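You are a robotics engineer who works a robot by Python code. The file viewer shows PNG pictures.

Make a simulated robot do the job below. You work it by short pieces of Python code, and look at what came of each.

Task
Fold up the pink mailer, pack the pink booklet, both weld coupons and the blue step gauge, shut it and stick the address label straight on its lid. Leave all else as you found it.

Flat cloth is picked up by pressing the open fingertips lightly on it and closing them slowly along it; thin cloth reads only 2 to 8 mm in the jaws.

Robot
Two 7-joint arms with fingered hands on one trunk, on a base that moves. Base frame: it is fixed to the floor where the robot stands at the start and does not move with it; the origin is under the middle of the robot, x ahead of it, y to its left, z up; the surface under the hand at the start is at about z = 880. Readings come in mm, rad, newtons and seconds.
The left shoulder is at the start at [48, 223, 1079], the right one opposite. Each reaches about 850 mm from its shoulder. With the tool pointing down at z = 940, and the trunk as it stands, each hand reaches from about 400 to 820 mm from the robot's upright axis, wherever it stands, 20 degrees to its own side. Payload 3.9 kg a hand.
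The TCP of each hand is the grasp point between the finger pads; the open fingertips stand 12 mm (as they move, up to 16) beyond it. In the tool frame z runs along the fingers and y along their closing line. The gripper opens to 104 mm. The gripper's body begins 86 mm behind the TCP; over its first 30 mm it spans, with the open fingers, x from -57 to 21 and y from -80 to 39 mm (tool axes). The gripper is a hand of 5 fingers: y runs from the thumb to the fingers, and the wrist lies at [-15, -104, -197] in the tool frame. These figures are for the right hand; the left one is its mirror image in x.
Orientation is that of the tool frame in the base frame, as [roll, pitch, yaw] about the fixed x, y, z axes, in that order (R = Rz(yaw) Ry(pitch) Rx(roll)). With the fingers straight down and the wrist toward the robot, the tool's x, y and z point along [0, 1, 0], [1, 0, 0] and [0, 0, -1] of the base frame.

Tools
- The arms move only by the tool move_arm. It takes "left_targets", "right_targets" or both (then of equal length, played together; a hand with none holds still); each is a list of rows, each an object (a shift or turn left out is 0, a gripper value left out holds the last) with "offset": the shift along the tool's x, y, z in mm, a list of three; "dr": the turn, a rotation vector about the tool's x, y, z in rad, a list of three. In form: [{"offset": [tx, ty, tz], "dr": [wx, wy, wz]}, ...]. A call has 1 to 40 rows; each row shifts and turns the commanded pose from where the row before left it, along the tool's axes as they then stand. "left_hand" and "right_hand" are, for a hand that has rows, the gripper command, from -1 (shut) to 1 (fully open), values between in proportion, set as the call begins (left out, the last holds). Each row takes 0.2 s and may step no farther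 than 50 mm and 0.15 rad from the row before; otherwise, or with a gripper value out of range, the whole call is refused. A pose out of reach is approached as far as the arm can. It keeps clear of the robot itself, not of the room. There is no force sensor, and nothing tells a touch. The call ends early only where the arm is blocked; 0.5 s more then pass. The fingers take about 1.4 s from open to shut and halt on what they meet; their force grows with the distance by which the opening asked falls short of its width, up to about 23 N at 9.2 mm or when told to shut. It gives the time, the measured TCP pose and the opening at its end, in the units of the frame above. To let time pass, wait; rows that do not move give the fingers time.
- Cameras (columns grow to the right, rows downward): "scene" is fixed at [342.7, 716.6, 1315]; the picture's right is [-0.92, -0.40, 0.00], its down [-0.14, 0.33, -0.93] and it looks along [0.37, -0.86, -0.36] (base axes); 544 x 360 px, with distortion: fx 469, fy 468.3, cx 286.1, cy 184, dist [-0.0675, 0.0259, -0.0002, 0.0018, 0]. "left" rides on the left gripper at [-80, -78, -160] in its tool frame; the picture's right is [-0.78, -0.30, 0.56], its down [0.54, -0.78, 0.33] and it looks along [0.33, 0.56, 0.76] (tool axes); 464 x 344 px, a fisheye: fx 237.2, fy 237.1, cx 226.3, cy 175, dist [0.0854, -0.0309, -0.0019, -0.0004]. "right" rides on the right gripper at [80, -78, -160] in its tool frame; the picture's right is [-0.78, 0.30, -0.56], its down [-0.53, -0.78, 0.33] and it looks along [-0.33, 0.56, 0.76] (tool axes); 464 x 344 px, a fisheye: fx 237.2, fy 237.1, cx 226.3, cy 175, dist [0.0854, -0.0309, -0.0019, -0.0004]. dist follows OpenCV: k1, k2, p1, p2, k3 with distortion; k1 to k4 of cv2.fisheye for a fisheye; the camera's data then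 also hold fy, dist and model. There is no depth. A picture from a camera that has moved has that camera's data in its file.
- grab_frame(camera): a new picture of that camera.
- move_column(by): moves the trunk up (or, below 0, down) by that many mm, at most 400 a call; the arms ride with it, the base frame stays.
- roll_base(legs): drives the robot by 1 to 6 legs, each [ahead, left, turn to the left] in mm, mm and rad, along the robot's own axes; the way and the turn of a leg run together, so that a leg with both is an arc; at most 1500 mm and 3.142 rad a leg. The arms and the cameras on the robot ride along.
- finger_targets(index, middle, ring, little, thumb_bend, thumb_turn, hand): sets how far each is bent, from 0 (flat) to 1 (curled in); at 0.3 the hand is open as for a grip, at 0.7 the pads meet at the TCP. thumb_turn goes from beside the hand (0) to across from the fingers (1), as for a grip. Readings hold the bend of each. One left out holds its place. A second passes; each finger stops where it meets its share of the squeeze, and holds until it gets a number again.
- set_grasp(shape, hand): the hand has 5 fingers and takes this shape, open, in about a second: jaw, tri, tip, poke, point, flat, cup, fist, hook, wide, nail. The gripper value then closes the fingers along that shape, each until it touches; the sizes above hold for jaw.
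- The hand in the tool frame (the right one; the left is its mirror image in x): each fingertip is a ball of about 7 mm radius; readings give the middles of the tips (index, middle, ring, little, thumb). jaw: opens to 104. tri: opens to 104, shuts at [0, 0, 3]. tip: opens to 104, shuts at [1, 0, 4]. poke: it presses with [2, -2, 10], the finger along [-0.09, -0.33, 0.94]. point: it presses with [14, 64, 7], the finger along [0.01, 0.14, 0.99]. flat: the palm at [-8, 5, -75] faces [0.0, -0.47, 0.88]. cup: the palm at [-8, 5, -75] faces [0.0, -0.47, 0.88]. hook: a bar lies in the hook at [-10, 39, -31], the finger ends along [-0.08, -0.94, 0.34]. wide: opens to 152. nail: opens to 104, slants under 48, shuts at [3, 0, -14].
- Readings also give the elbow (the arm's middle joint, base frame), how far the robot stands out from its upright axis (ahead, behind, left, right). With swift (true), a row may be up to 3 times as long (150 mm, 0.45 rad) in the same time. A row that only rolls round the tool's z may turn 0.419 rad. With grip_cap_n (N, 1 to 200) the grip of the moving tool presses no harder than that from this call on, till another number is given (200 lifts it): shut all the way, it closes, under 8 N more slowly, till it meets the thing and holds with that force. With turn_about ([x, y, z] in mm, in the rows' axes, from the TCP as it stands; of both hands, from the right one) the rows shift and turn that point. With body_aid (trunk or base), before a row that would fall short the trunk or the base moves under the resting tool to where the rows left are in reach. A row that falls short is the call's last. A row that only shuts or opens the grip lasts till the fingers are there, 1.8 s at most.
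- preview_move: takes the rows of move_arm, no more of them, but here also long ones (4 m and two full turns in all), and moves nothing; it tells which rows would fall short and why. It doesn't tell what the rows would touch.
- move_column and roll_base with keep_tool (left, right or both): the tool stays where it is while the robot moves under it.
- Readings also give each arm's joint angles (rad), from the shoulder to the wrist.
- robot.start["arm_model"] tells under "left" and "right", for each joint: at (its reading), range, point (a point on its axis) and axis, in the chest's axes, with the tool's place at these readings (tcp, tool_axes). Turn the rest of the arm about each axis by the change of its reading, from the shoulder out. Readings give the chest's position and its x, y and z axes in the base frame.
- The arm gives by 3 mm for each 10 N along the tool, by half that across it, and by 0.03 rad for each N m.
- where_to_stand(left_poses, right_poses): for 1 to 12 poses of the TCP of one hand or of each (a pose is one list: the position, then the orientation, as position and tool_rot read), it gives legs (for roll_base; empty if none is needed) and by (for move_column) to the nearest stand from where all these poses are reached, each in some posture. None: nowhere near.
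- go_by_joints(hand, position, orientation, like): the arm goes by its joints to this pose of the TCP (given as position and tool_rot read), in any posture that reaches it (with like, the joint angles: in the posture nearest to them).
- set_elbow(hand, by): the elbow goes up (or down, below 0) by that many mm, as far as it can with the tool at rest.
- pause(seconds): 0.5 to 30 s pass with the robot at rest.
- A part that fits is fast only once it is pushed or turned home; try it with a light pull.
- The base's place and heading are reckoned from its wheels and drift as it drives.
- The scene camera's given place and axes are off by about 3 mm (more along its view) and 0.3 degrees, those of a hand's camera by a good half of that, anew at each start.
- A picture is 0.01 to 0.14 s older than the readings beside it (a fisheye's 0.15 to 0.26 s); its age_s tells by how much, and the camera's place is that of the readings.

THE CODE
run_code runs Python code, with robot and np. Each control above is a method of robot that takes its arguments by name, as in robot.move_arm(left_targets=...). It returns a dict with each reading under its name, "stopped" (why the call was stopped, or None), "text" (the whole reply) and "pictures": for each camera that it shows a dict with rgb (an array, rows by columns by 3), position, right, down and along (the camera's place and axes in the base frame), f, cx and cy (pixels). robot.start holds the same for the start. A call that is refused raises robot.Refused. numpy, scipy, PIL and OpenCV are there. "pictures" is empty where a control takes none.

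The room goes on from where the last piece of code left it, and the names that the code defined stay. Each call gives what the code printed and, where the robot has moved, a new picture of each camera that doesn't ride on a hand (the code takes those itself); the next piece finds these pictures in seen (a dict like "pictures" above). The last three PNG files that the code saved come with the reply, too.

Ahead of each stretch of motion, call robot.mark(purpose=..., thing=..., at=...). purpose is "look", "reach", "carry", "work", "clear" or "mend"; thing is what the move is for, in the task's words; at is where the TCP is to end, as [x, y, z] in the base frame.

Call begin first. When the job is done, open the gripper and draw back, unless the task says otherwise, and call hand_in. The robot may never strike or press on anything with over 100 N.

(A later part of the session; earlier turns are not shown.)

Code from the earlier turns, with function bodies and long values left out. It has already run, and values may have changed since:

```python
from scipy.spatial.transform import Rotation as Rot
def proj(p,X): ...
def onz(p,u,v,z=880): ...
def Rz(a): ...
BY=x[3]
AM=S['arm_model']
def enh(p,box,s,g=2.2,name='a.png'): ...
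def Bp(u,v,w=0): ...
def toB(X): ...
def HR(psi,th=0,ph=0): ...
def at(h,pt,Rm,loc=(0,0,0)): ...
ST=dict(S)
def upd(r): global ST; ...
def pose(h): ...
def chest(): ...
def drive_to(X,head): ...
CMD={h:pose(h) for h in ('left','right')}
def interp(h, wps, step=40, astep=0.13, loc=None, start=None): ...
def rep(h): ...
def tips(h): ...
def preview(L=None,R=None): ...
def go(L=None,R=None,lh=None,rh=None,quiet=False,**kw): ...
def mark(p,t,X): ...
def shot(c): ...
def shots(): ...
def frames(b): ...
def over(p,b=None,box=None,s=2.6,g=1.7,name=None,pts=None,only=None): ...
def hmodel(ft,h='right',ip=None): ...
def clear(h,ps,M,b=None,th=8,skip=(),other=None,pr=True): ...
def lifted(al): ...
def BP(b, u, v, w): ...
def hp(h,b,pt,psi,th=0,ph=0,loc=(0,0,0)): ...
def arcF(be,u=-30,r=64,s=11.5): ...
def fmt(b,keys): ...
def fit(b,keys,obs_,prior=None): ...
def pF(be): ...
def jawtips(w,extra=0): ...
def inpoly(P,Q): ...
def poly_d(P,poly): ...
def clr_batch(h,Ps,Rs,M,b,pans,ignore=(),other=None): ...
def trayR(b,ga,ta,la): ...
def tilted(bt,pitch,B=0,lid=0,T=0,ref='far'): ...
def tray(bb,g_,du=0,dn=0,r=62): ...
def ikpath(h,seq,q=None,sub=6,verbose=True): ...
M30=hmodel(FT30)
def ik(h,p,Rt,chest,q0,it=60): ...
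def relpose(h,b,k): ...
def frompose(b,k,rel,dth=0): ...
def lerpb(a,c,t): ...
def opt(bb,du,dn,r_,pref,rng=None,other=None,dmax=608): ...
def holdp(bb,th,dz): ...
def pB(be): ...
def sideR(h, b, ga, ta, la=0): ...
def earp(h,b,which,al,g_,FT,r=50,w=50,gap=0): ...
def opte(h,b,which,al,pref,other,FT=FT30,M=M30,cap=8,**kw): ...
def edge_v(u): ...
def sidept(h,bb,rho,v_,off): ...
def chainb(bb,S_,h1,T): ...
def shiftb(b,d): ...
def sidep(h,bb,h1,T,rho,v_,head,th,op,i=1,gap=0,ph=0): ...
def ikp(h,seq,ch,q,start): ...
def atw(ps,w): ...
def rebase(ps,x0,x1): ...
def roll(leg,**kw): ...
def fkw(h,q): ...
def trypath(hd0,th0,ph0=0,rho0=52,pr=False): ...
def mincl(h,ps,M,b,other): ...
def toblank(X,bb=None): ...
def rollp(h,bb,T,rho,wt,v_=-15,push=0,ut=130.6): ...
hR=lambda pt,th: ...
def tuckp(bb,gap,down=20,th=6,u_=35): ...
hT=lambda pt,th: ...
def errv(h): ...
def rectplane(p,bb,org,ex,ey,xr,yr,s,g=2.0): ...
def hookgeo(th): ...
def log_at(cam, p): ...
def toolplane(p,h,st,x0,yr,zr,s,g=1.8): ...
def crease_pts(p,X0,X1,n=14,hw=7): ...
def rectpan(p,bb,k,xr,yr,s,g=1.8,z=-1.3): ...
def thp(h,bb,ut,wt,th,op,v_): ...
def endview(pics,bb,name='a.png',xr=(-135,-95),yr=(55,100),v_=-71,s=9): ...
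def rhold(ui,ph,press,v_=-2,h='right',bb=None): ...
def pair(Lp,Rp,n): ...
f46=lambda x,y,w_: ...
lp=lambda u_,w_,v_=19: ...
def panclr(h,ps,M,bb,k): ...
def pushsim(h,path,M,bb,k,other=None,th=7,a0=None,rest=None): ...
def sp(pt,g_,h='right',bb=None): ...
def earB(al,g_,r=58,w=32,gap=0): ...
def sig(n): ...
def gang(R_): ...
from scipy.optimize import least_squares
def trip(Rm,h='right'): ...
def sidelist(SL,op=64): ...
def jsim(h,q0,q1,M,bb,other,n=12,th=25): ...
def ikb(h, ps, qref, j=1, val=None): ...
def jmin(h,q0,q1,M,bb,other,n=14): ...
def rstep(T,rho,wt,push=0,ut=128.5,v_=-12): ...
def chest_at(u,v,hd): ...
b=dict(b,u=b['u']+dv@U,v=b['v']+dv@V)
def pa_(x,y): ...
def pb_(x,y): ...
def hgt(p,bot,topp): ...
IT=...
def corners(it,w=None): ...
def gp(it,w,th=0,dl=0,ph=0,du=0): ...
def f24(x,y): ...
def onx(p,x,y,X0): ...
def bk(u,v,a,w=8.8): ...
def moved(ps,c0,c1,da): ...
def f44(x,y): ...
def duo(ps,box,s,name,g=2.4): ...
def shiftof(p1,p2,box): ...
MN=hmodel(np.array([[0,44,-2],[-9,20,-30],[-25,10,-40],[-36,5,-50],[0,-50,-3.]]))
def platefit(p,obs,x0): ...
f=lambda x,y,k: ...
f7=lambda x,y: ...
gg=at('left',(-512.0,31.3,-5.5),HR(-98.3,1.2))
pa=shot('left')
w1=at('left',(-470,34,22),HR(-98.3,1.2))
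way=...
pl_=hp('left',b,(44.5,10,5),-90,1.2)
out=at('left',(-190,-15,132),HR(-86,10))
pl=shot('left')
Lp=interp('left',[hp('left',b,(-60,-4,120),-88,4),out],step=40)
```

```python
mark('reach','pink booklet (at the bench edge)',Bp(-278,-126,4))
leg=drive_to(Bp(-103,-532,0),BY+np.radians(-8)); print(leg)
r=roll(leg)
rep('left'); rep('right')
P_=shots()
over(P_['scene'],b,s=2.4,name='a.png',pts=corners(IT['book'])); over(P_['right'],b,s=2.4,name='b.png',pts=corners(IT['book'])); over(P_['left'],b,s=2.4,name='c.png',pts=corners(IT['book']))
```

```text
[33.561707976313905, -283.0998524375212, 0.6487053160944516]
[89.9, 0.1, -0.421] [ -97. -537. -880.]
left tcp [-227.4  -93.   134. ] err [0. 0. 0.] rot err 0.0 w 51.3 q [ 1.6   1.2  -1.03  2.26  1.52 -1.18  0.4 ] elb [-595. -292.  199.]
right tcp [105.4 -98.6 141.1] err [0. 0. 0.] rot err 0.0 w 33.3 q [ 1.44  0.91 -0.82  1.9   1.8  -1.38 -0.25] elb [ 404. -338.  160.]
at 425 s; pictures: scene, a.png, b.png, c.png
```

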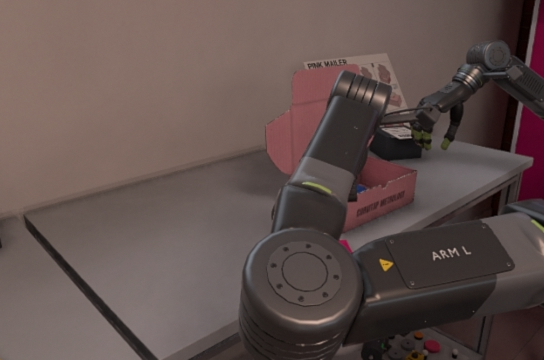

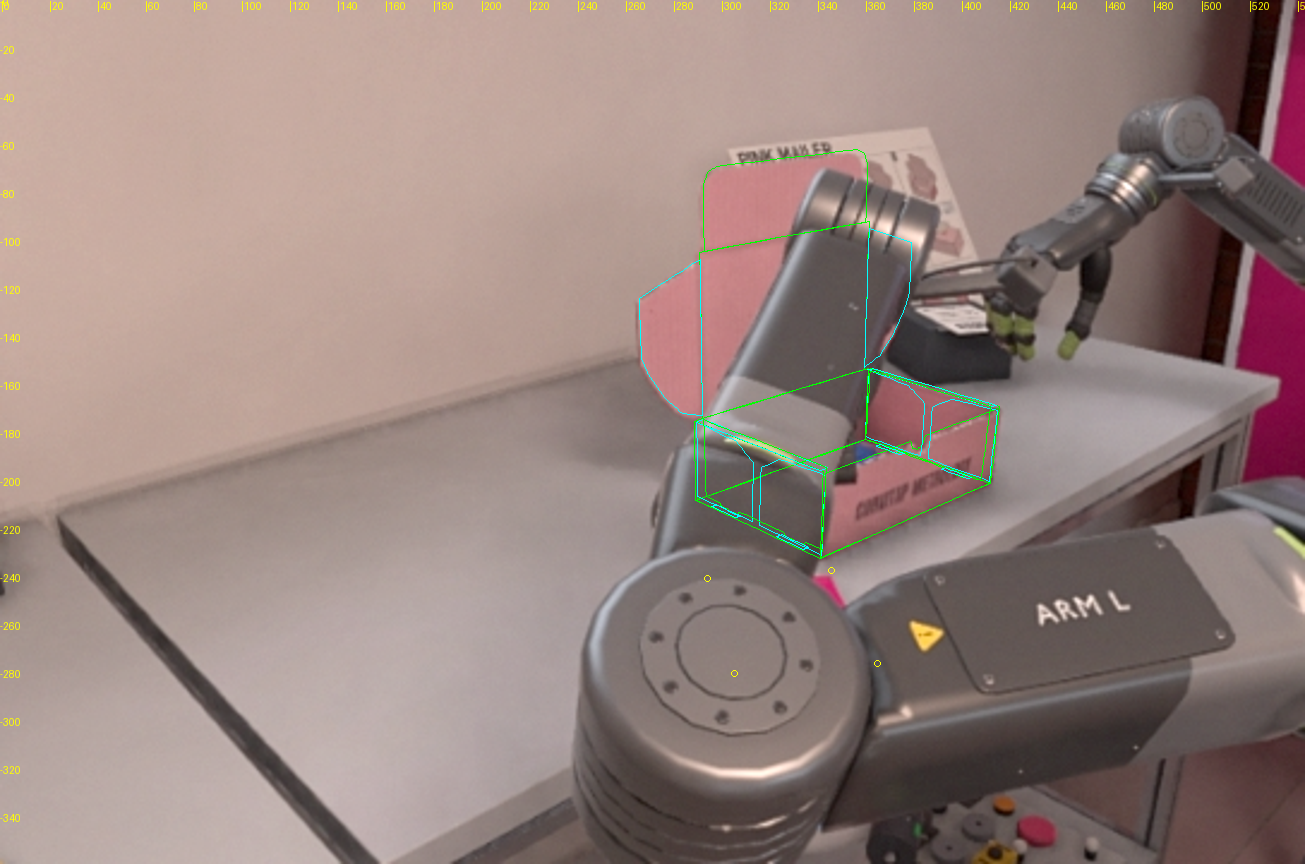

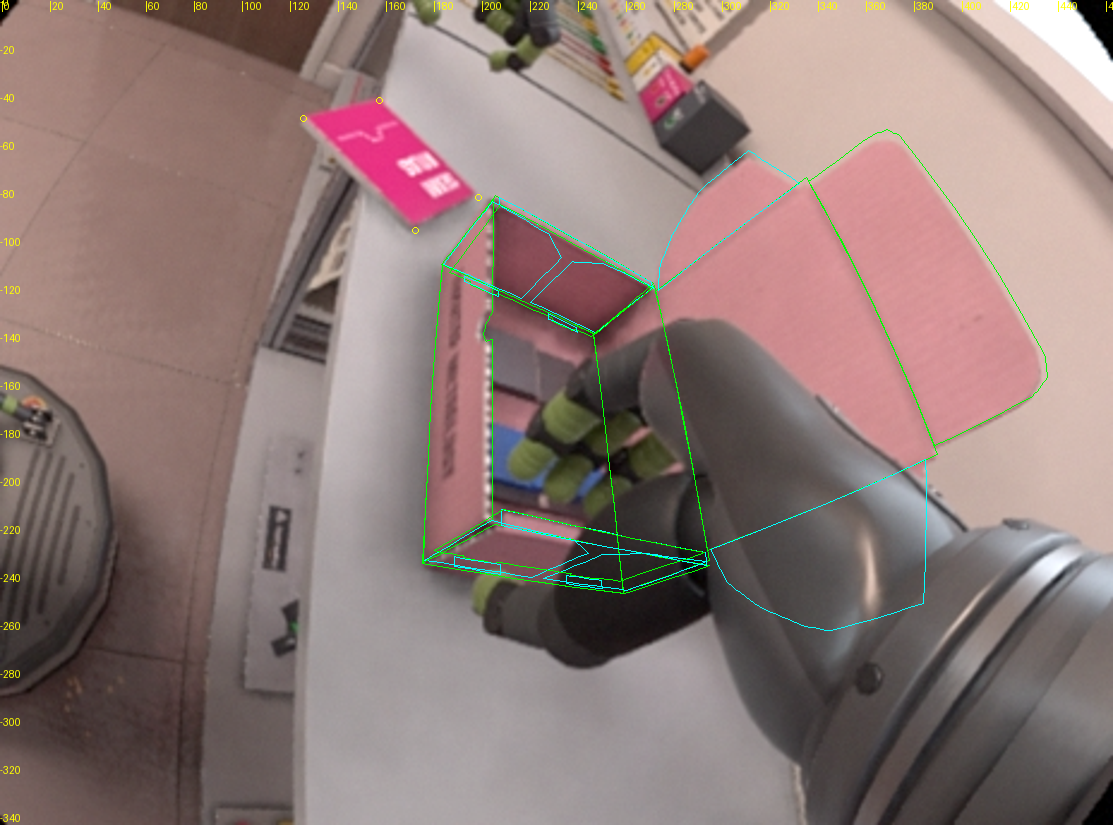

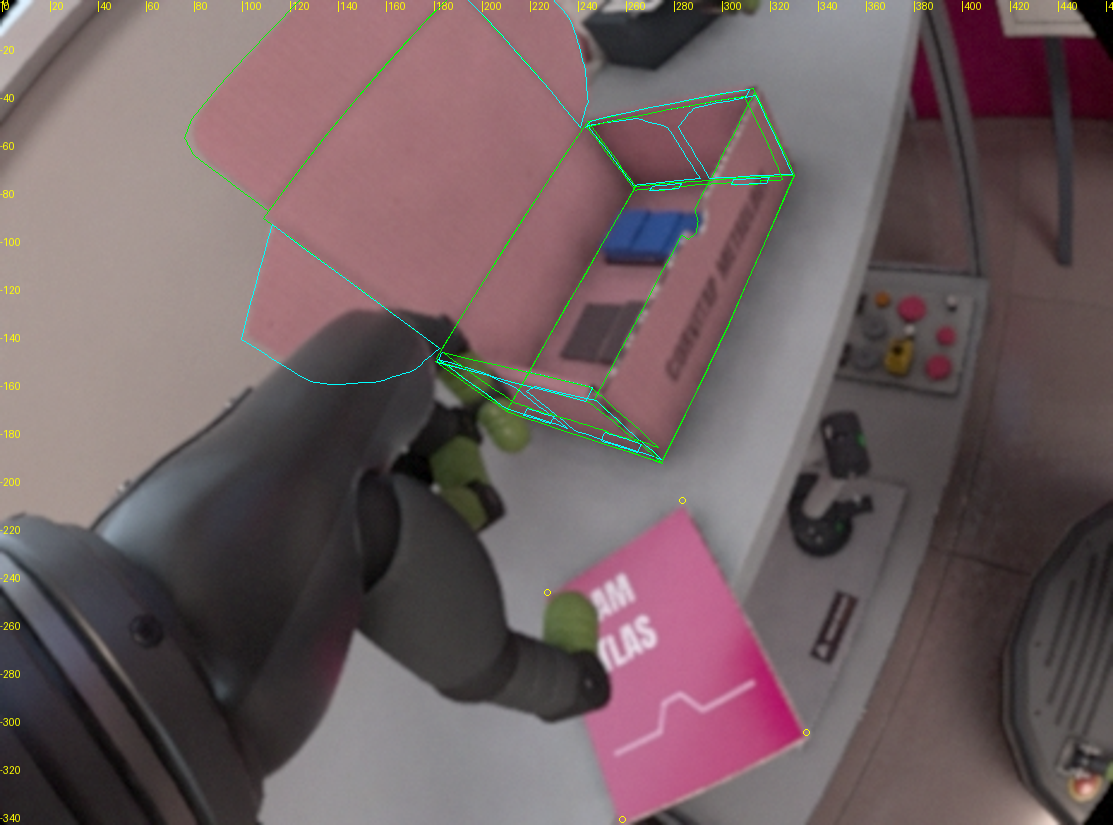

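```python
pl=P_['left']
FRc=toB(onz(pl,*f24(684,506),z=889.5)); NRc=toB(onz(pl,*f24(805,738),z=889.5)); NE=toB(onz(pl,*f24(640,813),z=889.5)); print(FRc.round(1),NRc.round(1),NE.round(1))
ax=(FRc-NRc)[:2]; print(np.linalg.norm(ax)); ax/=np.linalg.norm(ax); rt=np.array([ax[1],-ax[0]]); a_=np.degrees(np.arctan2(-ax[0],ax[1]))
cb=(FRc+NRc)[:2]/2-50*rt; IT['book'].update(c=tuple(cb),a=a_); print(cb,a_)
for c in [(742,575),(800,425)]: print('edge',toB(onz(pl,*f24(*c),z=881)).round(1))
pin=cb-49*ax+18*rt; print('pinch',pin)
def bp_(back,w,th=78,hd=None): return at('left',(*(pin-back*ax),w),HR(a_ if hd is None else hd,th))
appr=[at('left',(-290,-128,95),HR(-58,38)),at('left',(-320,-155,40),HR(-52,66)),bp_(50,4)]
lay=[bp_(0,4),bp_(4,30,76),at('left',(-262,-100,105),HR(-60,68)),hp('left',b,(-150,-35,165),-82,62),hp('left',b,(-45,-18,145),-90,60),hp('left',b,(-13,-18,88),-90,58),hp('left',b,(-24,-18,56),-90,40)]
sh=chest()[0]+chest()[1]@np.array(AM['left']['point'][1])
for ps in appr+lay: print(toB(ps[0]).round(),'wr',round(np.linalg.norm(ps[0]+ps[1]@np.array([15,-104,-197])-sh)),clear('left',ps,hmodel(jawtips(20)),b,12,other=(CMD['right'],M30)))
preview(interp('left',appr+lay,step=45,astep=0.2))
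```

```text
[-178.8  -63.9    9.5] [-270.3 -164.2    9.5] [-334.3 -104.4    9.5]
135.80105219699007
[-261.48349429  -80.35127691] -42.34910089519361
edge [-206.1 -105.3    1. ]
edge [-119.2 -112.8    1. ]
pinch [-281.1891804  -128.69055634]
[-290. -128.   95.] wr 285 []
[-320. -155.   40.] wr 316 []
[-315. -166.    4.] wr 335 []
[-281. -129.    4.] wr 340 []
[-284. -132.   30.] wr 314 []
[-262. -100.  105.] wr 324 []
[-178.   12.  165.] wr 497 []
[-71.  14. 145.] wr 525 []
[-40.  10.  88.] wr 529 ['oL/wrist 10', 'sL/th 8', 'sL/wrist 10', 'iL/th 9']
[-51.  11.  56.] wr 524 ['oL/th 10', 'sL/th 4', 'iL/th 4']
24 rows: every row is in reach
left fingertips at the last pose, as now bent (base frame): [[590.0, -227.0, 964.0], [620.0, -184.0, 968.0], [637.0, -185.0, 972.0], [650.0, -184.0, 976.0], [612.0, -180.0, 923.0]]
at 425 s; pictures: scene
```

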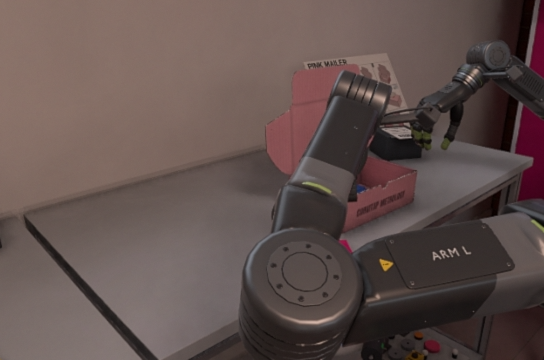

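```python
r=upd(robot.set_grasp(shape='jaw',hand='left'))
r=go(interp('left',appr,step=35,astep=0.14),lh=48/52-1)
print(ST['left_width'],tips('left').round(1))
P_=shots()
over(P_['left'],None,s=2.4,name='a.png',pts=corners(IT['book'])); over(P_['right'],None,box=(80,0,260,130),s=6,name='b.png',pts=corners(IT['book']))
```

```text
left tcp [-312.6 -165.7    3. ] err [ 2.3 -0.  -1. ] rot err 0.003 w 47.3 q [-0.3  -0.03  0.67  2.15  2.2  -1.15 -1.52] elb [-329. -581. -104.]
47.3 [[-300.9 -161.    32.7]
 [-313.2 -149.7   34.1]
 [-327.7 -142.6   33.8]
 [-347.  -140.    38.5]
 [-314.8 -168.7  -29. ]]
at 430 s; pictures: scene, a.png, b.png
```

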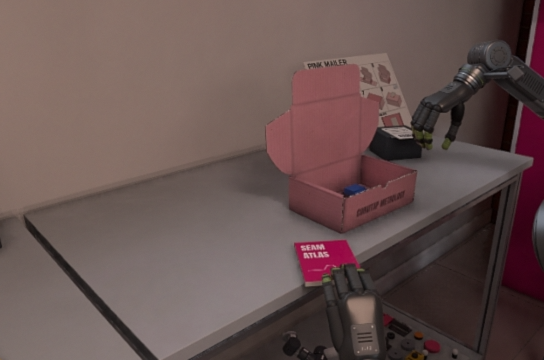

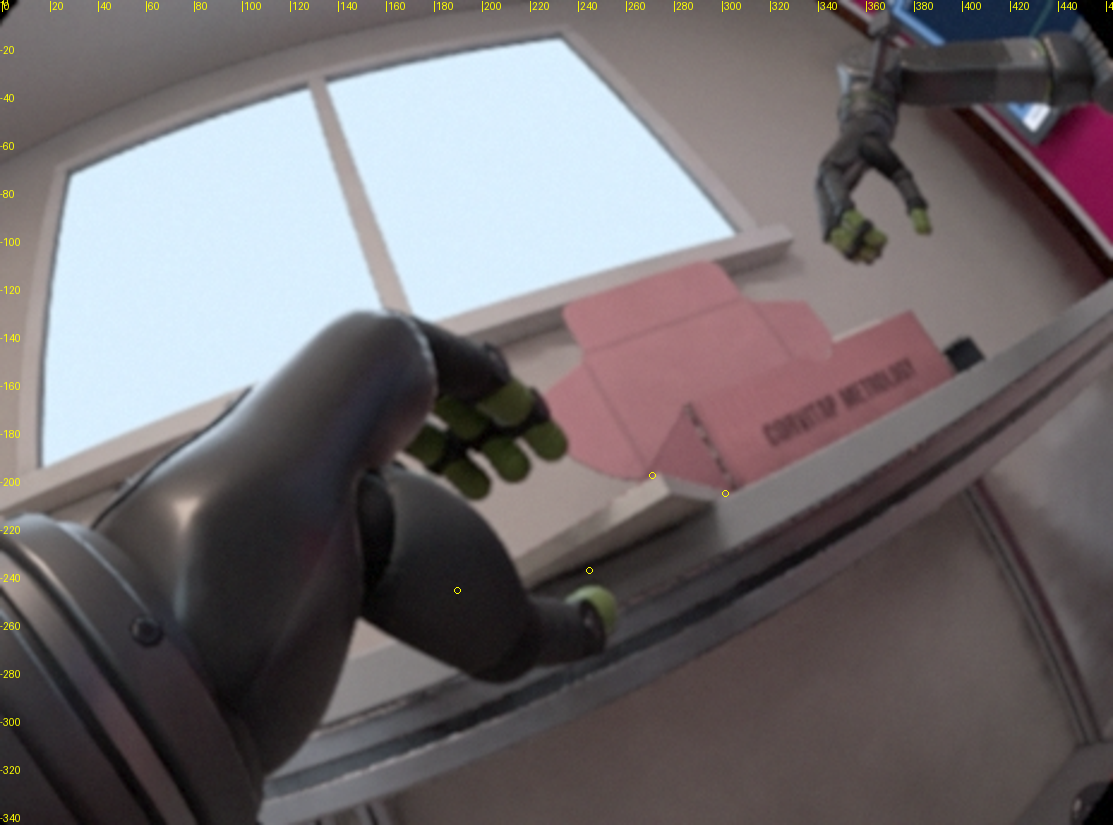

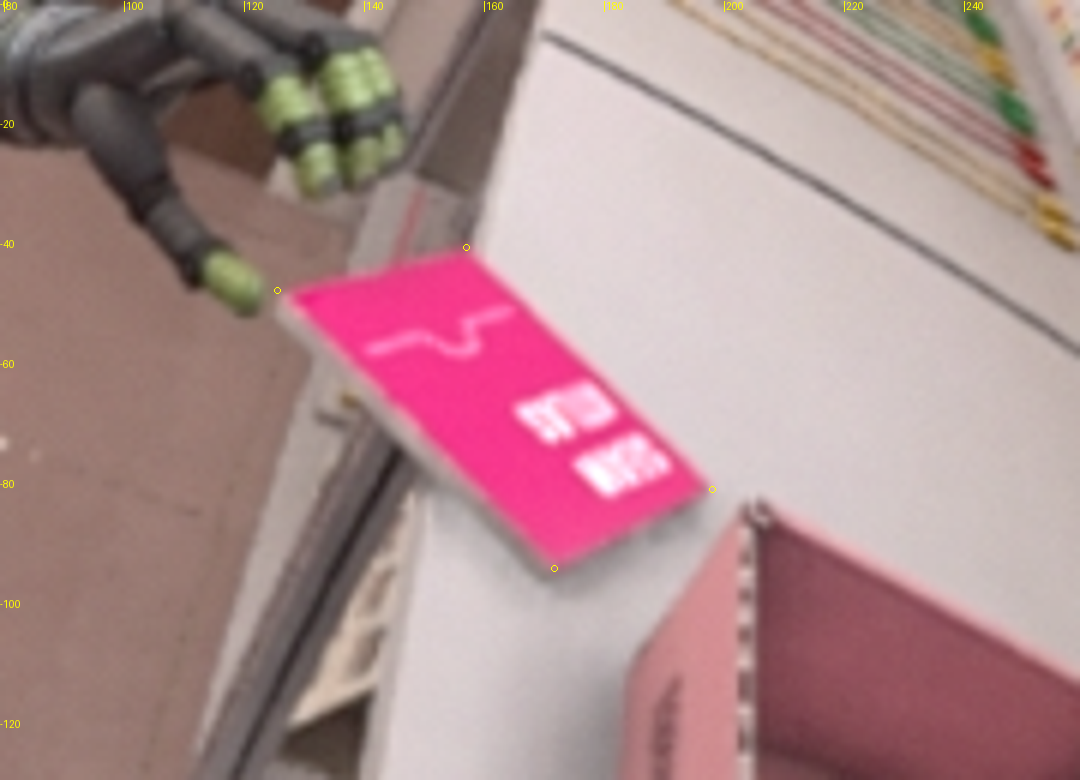

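```python
g=bp_(-2,4.5)
r=go(interp('left',[(*g,18)]),lh=40/52-1,quiet=True)
r=go([g],lh=-1,grip_cap_n=15); print(ST['left_width'],tips('left').round(1))
mark('carry','pink booklet',lay[-1][0])
r=go(interp('left',[(*bp_(0,14,79),10),(*bp_(0,52,76),20)])); print(ST['left_width'],tips('left').round(1))
P_=shots()
over(P_['left'],None,s=2.4,name='a.png'); over(P_['right'],None,box=(80,0,260,130),s=6,name='b.png'); enh(P_['scene'],(260,170,420,320),6,g=2.2,name='c.png')
```

```text
left tcp [-278.1 -127.9    5.1] err [ 1.8 -0.7  0.6] rot err 0.004 w 7.3 q [-0.28  0.1   0.45  2.14  2.22 -0.92 -1.63] elb [-367. -570. -109.]
7.3 [[-270.3 -127.3   14. ]
 [-281.5 -115.9   15. ]
 [-296.8 -107.5   15.4]
 [-316.7 -106.8   14.7]
 [-277.3 -126.8   -5.3]]
left tcp [-278.  -130.2   52.3] err [ 3.2 -1.5  0.3] rot err 0.003 w 5.6 q [-0.31  0.26  0.44  2.29  2.19 -0.72 -1.46] elb [-419. -566.  -92.]
5.6 [[-268.5 -129.9   63.4]
 [-282.2 -118.2   60.4]
 [-297.7 -109.8   60.3]
 [-316.2 -110.1   62.1]
 [-276.7 -132.5   44.2]]
at 434 s; pictures: scene, a.png, b.png, c.png
```

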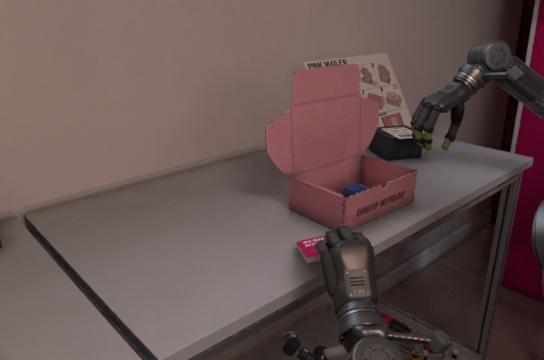

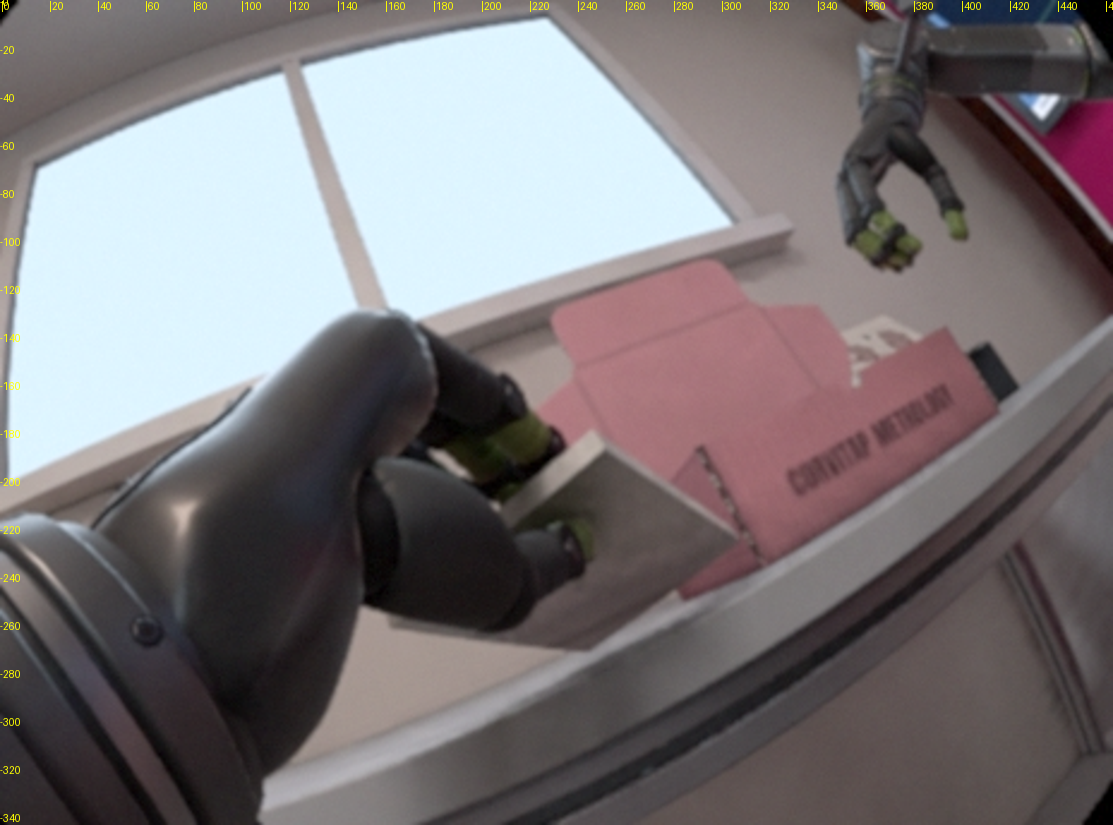

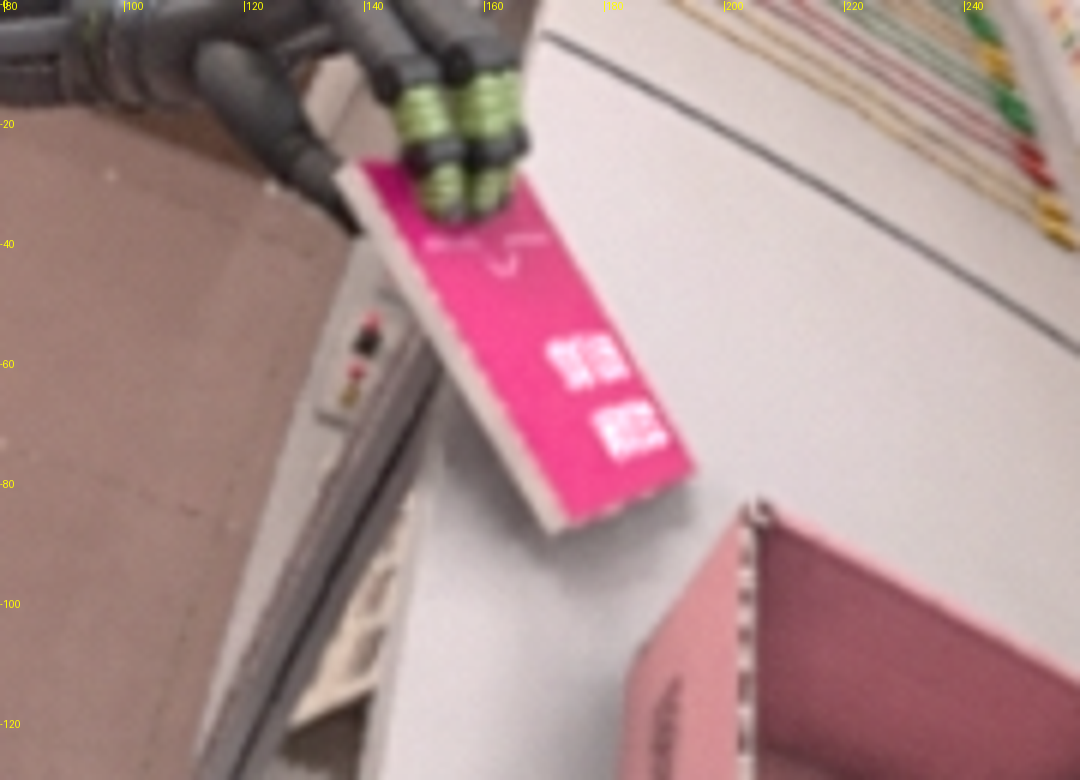

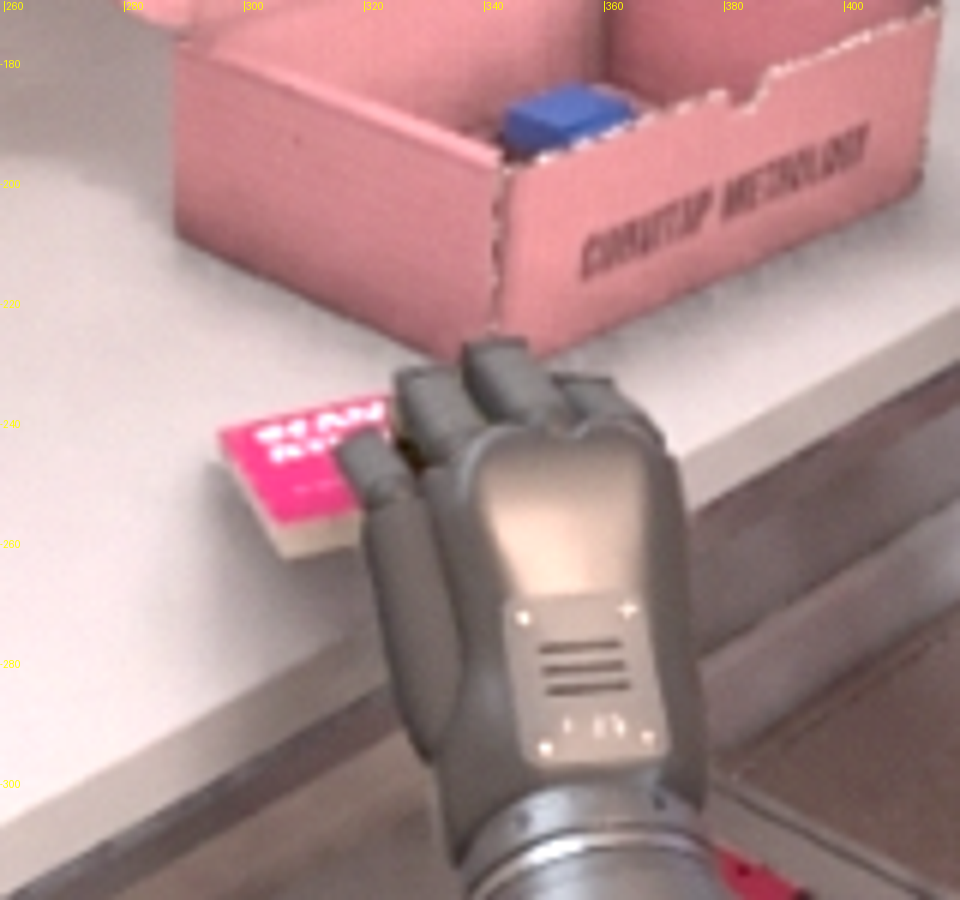

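```python
w1=at('left',(-290,-108,128),HR(-54,73))
Lp=interp('left',[w1],step=26); preview(Lp+interp('left',lay[3:],start=w1))
r=go(Lp,grip_cap_n=20); print(ST['left_width'],tips('left').round(1))
P_=shots()
over(P_['left'],None,s=2.4,name='a.png'); over(P_['right'],None,box=(80,0,260,130),s=6,name='b.png'); enh(P_['scene'],(240,150,400,300),6,g=2.2,name='c.png')
```

```text
18 rows: every row is in reach
left fingertips at the last pose, as now bent (base frame): [[586.0, -218.0, 939.0], [603.0, -225.0, 938.0], [619.0, -228.0, 940.0], [636.0, -226.0, 949.0], [597.0, -206.0, 928.0]]
left tcp [-286.6 -110.1  128.1] err [ 3.4 -2.1  0.1] rot err 0.003 w 5.0 q [-0.13  0.6   0.48  2.26  2.24 -0.7  -1.12] elb [-510. -488.  -61.]
5.0 [[-276.8 -111.3  138.9]
 [-287.4  -96.6  135.6]
 [-302.8  -86.2  135.4]
 [-319.7  -82.5  138.4]
 [-284.8 -111.6  120.7]]
at 436 s; pictures: scene, a.png, b.png, c.png
```

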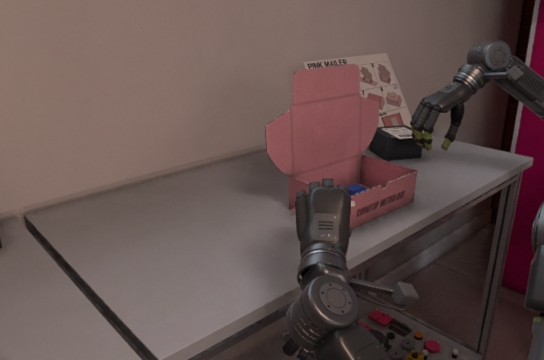

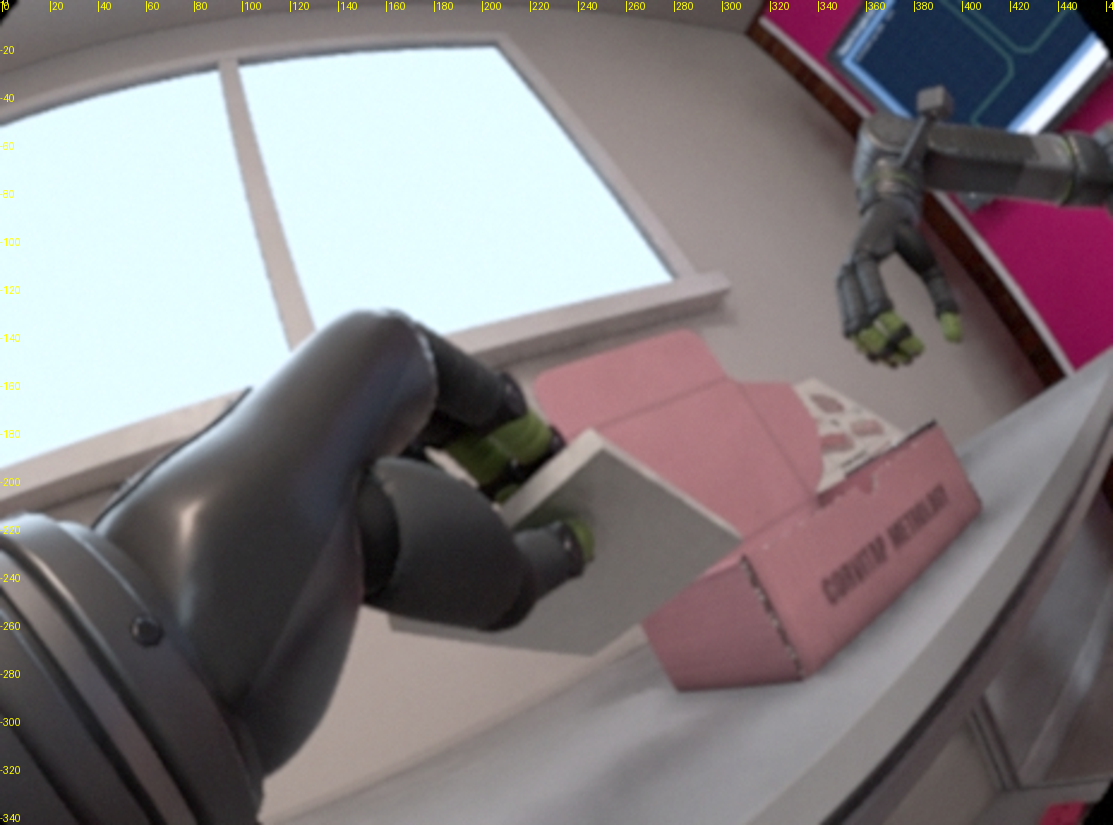

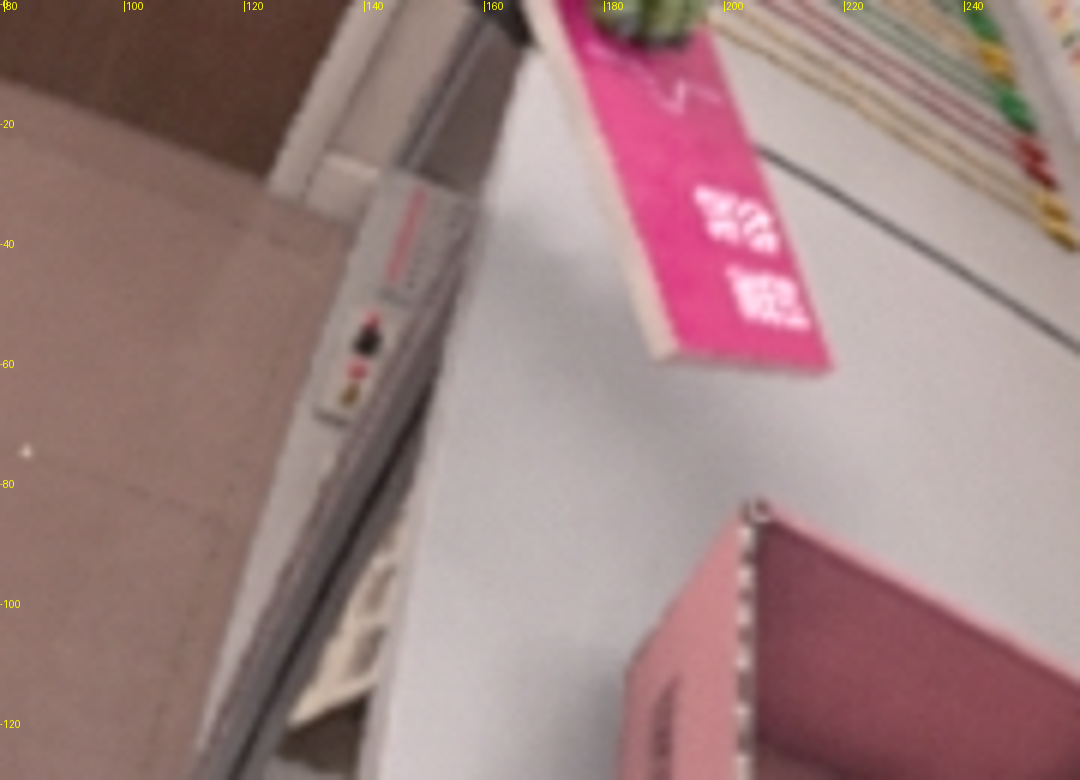

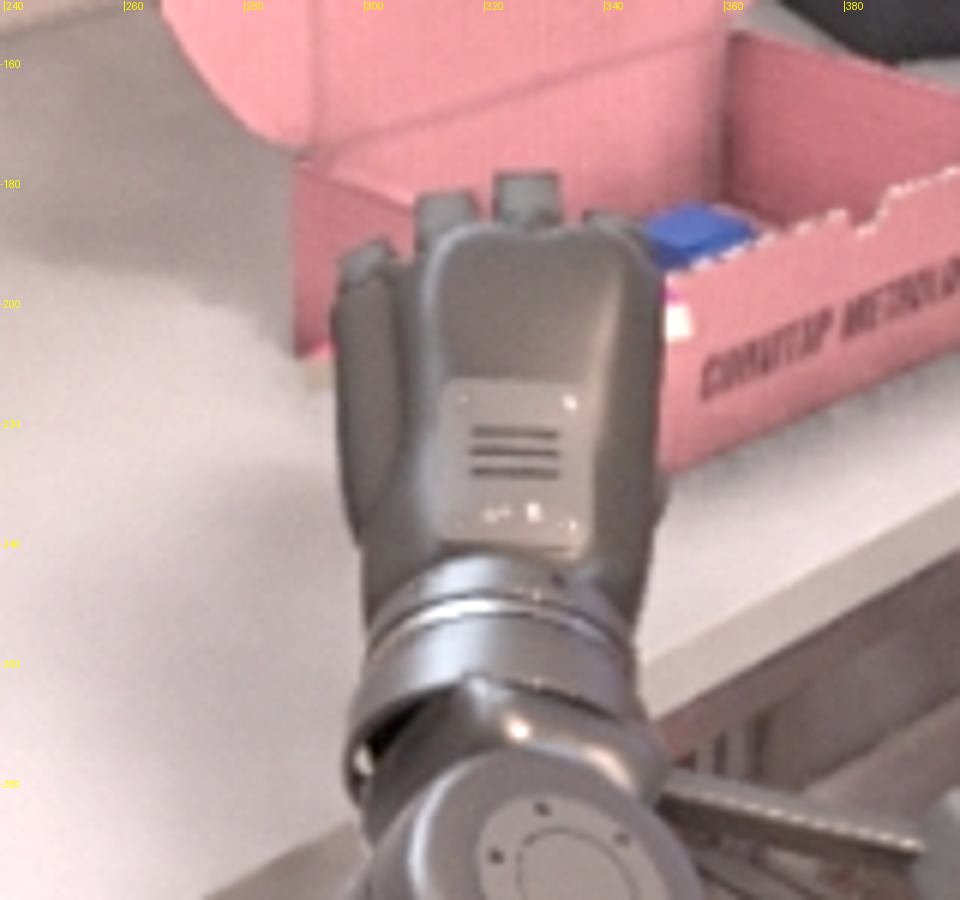

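```python
pT,RT=pose('left'); pl=P_['left']; pr=P_['right']
f6=lambda x,y:(80+x/6-.5,y/6-.5)
obs=[(pl,(50,-69,-4.1),f24(604,444)),(pl,(50,69,-4.1),f24(741,536)),(pl,(-50,69,-4.1),f24(592,655)),(pl,(-50,-69,-4.1),f24(391,630)),(pl,(50,-69,4.1),f24(591,428)),(pr,(50,69,4.1),f6(680,348)),(pr,(-50,69,4.1),f6(833,369)),(pr,(50,69,-4.1),f6(655,361))]
Rb0=np.array([[-1,0,0],[0,0,1],[0,1,0.]])  # booklet axes in the left tool frame
def rs(x):
    Rb_=Rot.from_rotvec(x[3:]).as_matrix()@Rb0
    return np.concatenate([(proj(p,pT+RT@(x[:3]+Rb_@np.array(q)))[0]-np.array(c))*(1 if p is pl else .5) for p,q,c in obs])
s=least_squares(rs,[18,0,49,0,0,0]); print(s.x[:3].round(1),np.degrees(s.x[3:]).round(1),s.fun.round(1))
BKc=s.x[:3]; BKR=Rot.from_rotvec(s.x[3:]).as_matrix()@Rb0
def bkc(ps,z=-4.1): return toblank(toB(np.array([ps[0]+ps[1]@(BKc+BKR@np.array([sx*50,sy*69,z])) for sx,sy in [(-1,-1),(1,-1),(1,1),(-1,1)]])))
for ps in [pose('left')]+lay[3:]: print(toblank(toB(ps[0]))[0].round(),bkc(ps).round().tolist())
```

```text
[16.5 -3.5 47.4] [  2.7  -0.1 -10.5] [-0.1  0.2  0.6  0.9  0.3 -0.5 -0.2  0.5  0.  -0.8  0.6 -0.2  0.7 -0.3
  0.8 -0.2]
[-241. -171.  128.] [[-304.0, -142.0, 122.0], [-232.0, -208.0, 139.0], [-138.0, -118.0, 93.0], [-210.0, -52.0, 75.0]]
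[-150.  -35.  165.] [[-185.0, 26.0, 163.0], [-162.0, -70.0, 179.0], [-44.0, -54.0, 109.0], [-67.0, 42.0, 93.0]]
[-45. -18. 145.] [[-71.0, 47.0, 144.0], [-61.0, -51.0, 160.0], [55.0, -52.0, 85.0], [45.0, 47.0, 70.0]]
[-13. -18.  88.] [[-39.0, 47.0, 88.0], [-29.0, -51.0, 103.0], [85.0, -52.0, 25.0], [75.0, 47.0, 10.0]]
[-24. -18.  56.] [[-48.0, 47.0, 64.0], [-34.0, -51.0, 76.0], [50.0, -52.0, -34.0], [35.0, 47.0, -46.0]]
at 436 s; pictures: none, as the robot has not moved
```

```python
Rbox=frames(dict(b,pitch=0,roll=0))['base'][0]
def bookpose(tcp,tau,yaw=0):
    t=np.radians(tau); ey=np.array([np.cos(t),0,-np.sin(t)]); ex=np.array([0,-1.,0]); Rd=Rbox@Rz(np.radians(yaw))@np.stack([ex,ey,np.cross(ex,ey)],1)
    return (Bp(*BP(b,*tcp)),Rd@BKR.T)
LAY=[bookpose((-190,-75,160),22,18),bookpose((-115,-25,165),27,4),bookpose((-40,-17,145),31),bookpose((-14,-16,105),34),bookpose((-11,-16,86),35),bookpose((-20,-16,68),44),bookpose((-23,-16,57),51)]
M20=hmodel(jawtips(8))
for ps in LAY: print(toblank(toB(ps[0]))[0].round(),bkc(ps).round().tolist(),clear('left',ps,M20,b,12,other=(CMD['right'],M30)))
Lp=interp('left',LAY[:3],step=36)+interp('left',[LAY[3]],step=20,start=LAY[2])
for ps in Lp: c=bkc(ps); print(c[2].round(),c[3].round(),end=' | ')
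preview(Lp+LAY[4:])
```

```text
[-190.  -75.  160.] [[-231.0, -18.0, 166.0], [-200.0, -113.0, 166.0], [-78.0, -74.0, 114.0], [-109.0, 22.0, 114.0]] []
[-115.  -25.  165.] [[-140.0, 40.0, 173.0], [-133.0, -60.0, 173.0], [-10.0, -51.0, 110.0], [-17.0, 49.0, 110.0]] []
[-40. -17. 145.] [[-60.0, 50.0, 154.0], [-60.0, -50.0, 154.0], [59.0, -50.0, 83.0], [59.0, 50.0, 83.0]] []
[-14. -16. 105.] [[-33.0, 51.0, 115.0], [-33.0, -49.0, 115.0], [81.0, -49.0, 38.0], [81.0, 51.0, 38.0]] []
[-11. -16.  86.] [[-30.0, 51.0, 96.0], [-30.0, -49.0, 96.0], [83.0, -49.0, 17.0], [83.0, 51.0, 17.0]] ['oL/wrist 8', 'sL/th 7', 'sL/wrist 8', 'iL/th 8']
[-20. -16.  68.] [[-37.0, 51.0, 81.0], [-37.0, -49.0, 81.0], [62.0, -49.0, -15.0], [62.0, 51.0, -15.0]] ['oL/th 7', 'sL/th 3', 'iL/th 4']
[-23. -16.  57.] [[-38.0, 51.0, 72.0], [-38.0, -49.0, 72.0], [48.0, -49.0, -35.0], [48.0, 51.0, -35.0]] ['oL/th 8', 'sL/th 3', 'iL/th 4']
[-126. -108.   97.] [-192.  -34.   84.] | [-113.  -99.  102.] [-170.  -18.   92.] | [-100.  -91.  106.] [-149.   -4.  100.] | [-88. -82. 110.] [-129.    9.  107.] | [-78. -74. 114.] [-109.   22.  114.] | [-55. -66. 113.] [-78.  31. 113.] | [-32. -59. 111.] [-47.  40. 112.] | [-10. -51. 110.] [-17.  49. 110.] | [ 13. -51. 101.] [  8.  49. 101.] | [ 36. -51.  92.] [33. 49. 92.] | [ 59. -50.  83.] [59. 50. 83.] | [ 66. -50.  68.] [66. 50. 68.] | [ 74. -50.  53.] [74. 50. 53.] | [ 81. -49.  38.] [81. 51. 38.] | 17 rows: every row is in reach
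left fingertips at the last pose, as now bent (base frame): [[586.0, -218.0, 939.0], [602.0, -226.0, 940.0], [619.0, -231.0, 944.0], [634.0, -232.0, 955.0], [600.0, -209.0, 929.0]]
at 436 s; pictures: scene
```

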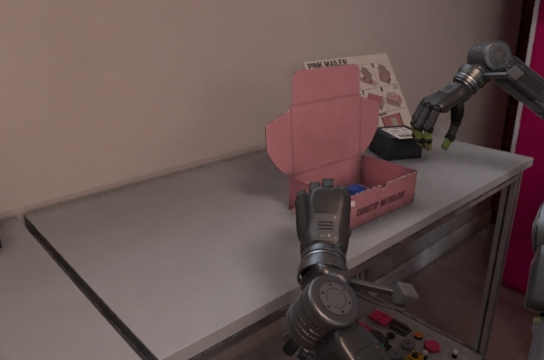

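```python
S=shots()
over(S['scene'],b,name='s.png',s=2)
over(S['left'],None,name='l.png',s=2)
over(S['right'],b,name='r.png',s=2)
rep('left');rep('right')
for p in LAY: print(np.round(toblank(toB(p[0][None]))[0],1), np.round(bkc(p),0).tolist())
```

```text
left tcp [-286.6 -110.1  128.1] err [ 3.4 -2.1  0.1] rot err 0.003 w 5.0 q [-0.13  0.6   0.48  2.26  2.24 -0.7  -1.12] elb [-510. -488.  -61.]
right tcp [107.  -99.6 140.9] err [ 1.6 -1.  -0.2] rot err 0.004 w 33.3 q [ 1.44  0.91 -0.82  1.89  1.8  -1.38 -0.25] elb [ 404. -338.  160.]
[-190.  -75.  160.] [[-231.0, -18.0, 166.0], [-200.0, -113.0, 166.0], [-78.0, -74.0, 114.0], [-109.0, 22.0, 114.0]]
[-115.  -25.  165.] [[-140.0, 40.0, 173.0], [-133.0, -60.0, 173.0], [-10.0, -51.0, 110.0], [-17.0, 49.0, 110.0]]
[-40. -17. 145.] [[-60.0, 50.0, 154.0], [-60.0, -50.0, 154.0], [59.0, -50.0, 83.0], [59.0, 50.0, 83.0]]
[-14. -16. 105.] [[-33.0, 51.0, 115.0], [-33.0, -49.0, 115.0], [81.0, -49.0, 38.0], [81.0, 51.0, 38.0]]
[-11. -16.  86.] [[-30.0, 51.0, 96.0], [-30.0, -49.0, 96.0], [83.0, -49.0, 17.0], [83.0, 51.0, 17.0]]
[-20. -16.  68.] [[-37.0, 51.0, 81.0], [-37.0, -49.0, 81.0], [62.0, -49.0, -15.0], [62.0, 51.0, -15.0]]
[-23. -16.  57.] [[-38.0, 51.0, 72.0], [-38.0, -49.0, 72.0], [48.0, -49.0, -35.0], [48.0, 51.0, -35.0]]
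at 436 s; pictures: s.png, l.png, r.png
```

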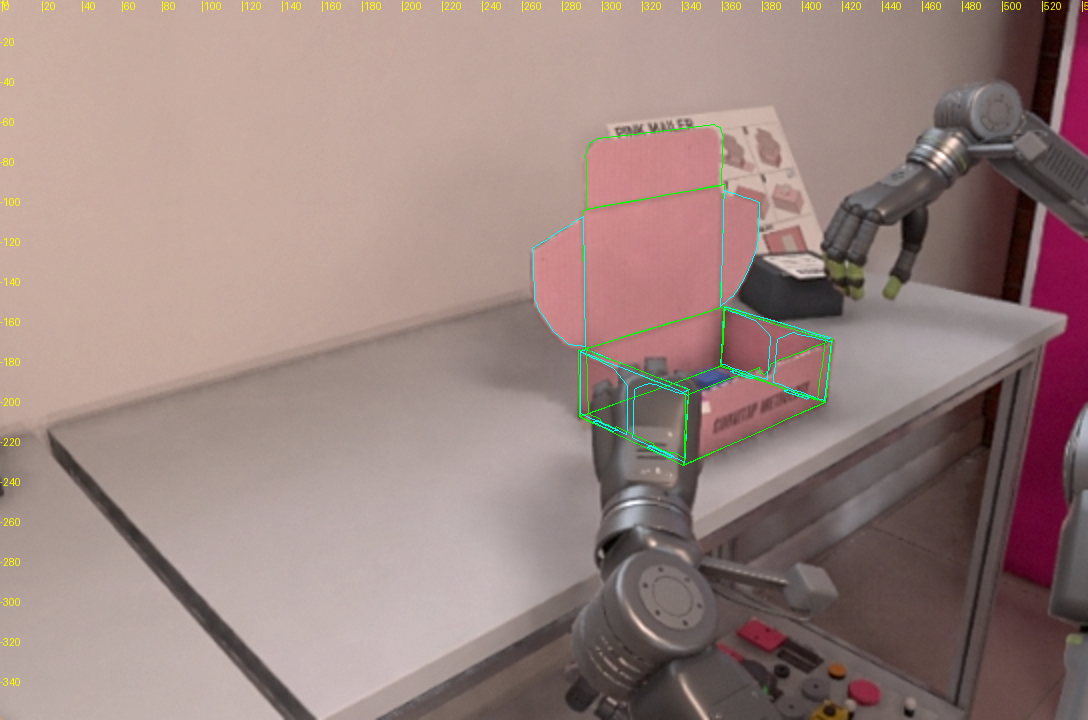

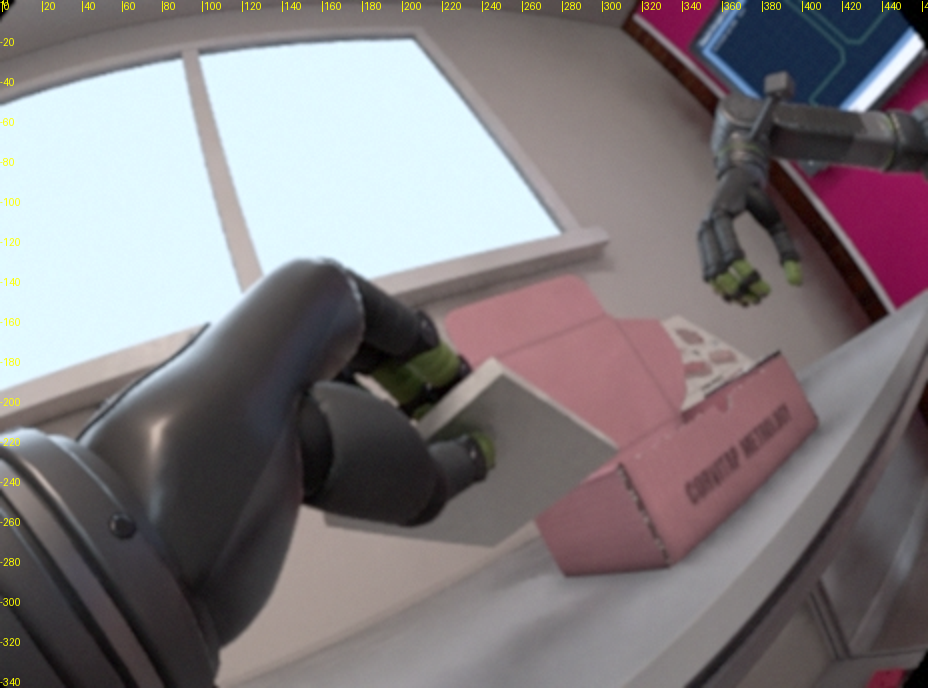

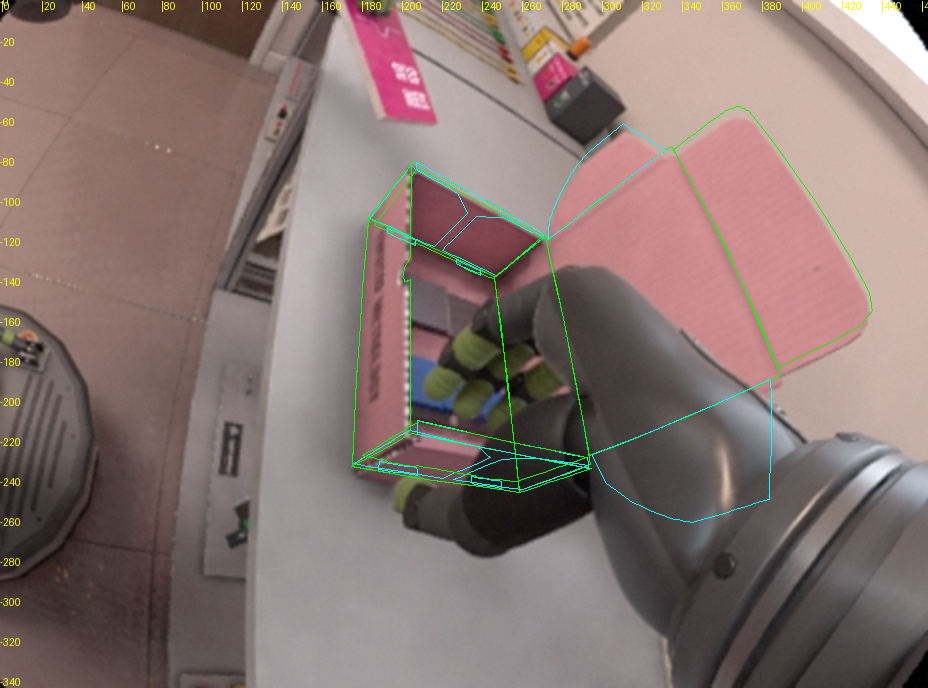

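```python
mark('carry','pink booklet',toB(LAY[6][0][None])[0])
r=go(Lp,None)
S=shots()
ps=pose('left')
cs=[ps[0]+ps[1]@(BKc+BKR@np.array([sx*50,sy*69,-4.1])) for sx,sy in [(-1,-1),(1,-1),(1,1),(-1,1)]]
over(S['scene'],b,box=(240,40,480,260),name='s.png',s=4,pts=cs,only=['base'])
over(S['left'],b,name='l.png',s=2,pts=cs,only=['base'])
over(S['right'],b,name='r.png',s=2,pts=cs,only=['base'])
print(bkc(ps).round())
```

```text
left tcp [-35.7  11.1 104.4] err [ 4.8 -0.9 -0.6] rot err 0.005 w 4.7 q [ 1.05  0.29 -0.48  1.19  2.17 -1.35 -1.35] elb [-366. -188.   25.]
[[-28.  51. 115.]
 [-28. -49. 115.]
 [ 86. -50.  37.]
 [ 86.  50.  37.]]
at 439 s; pictures: scene, s.png, l.png, r.png
```

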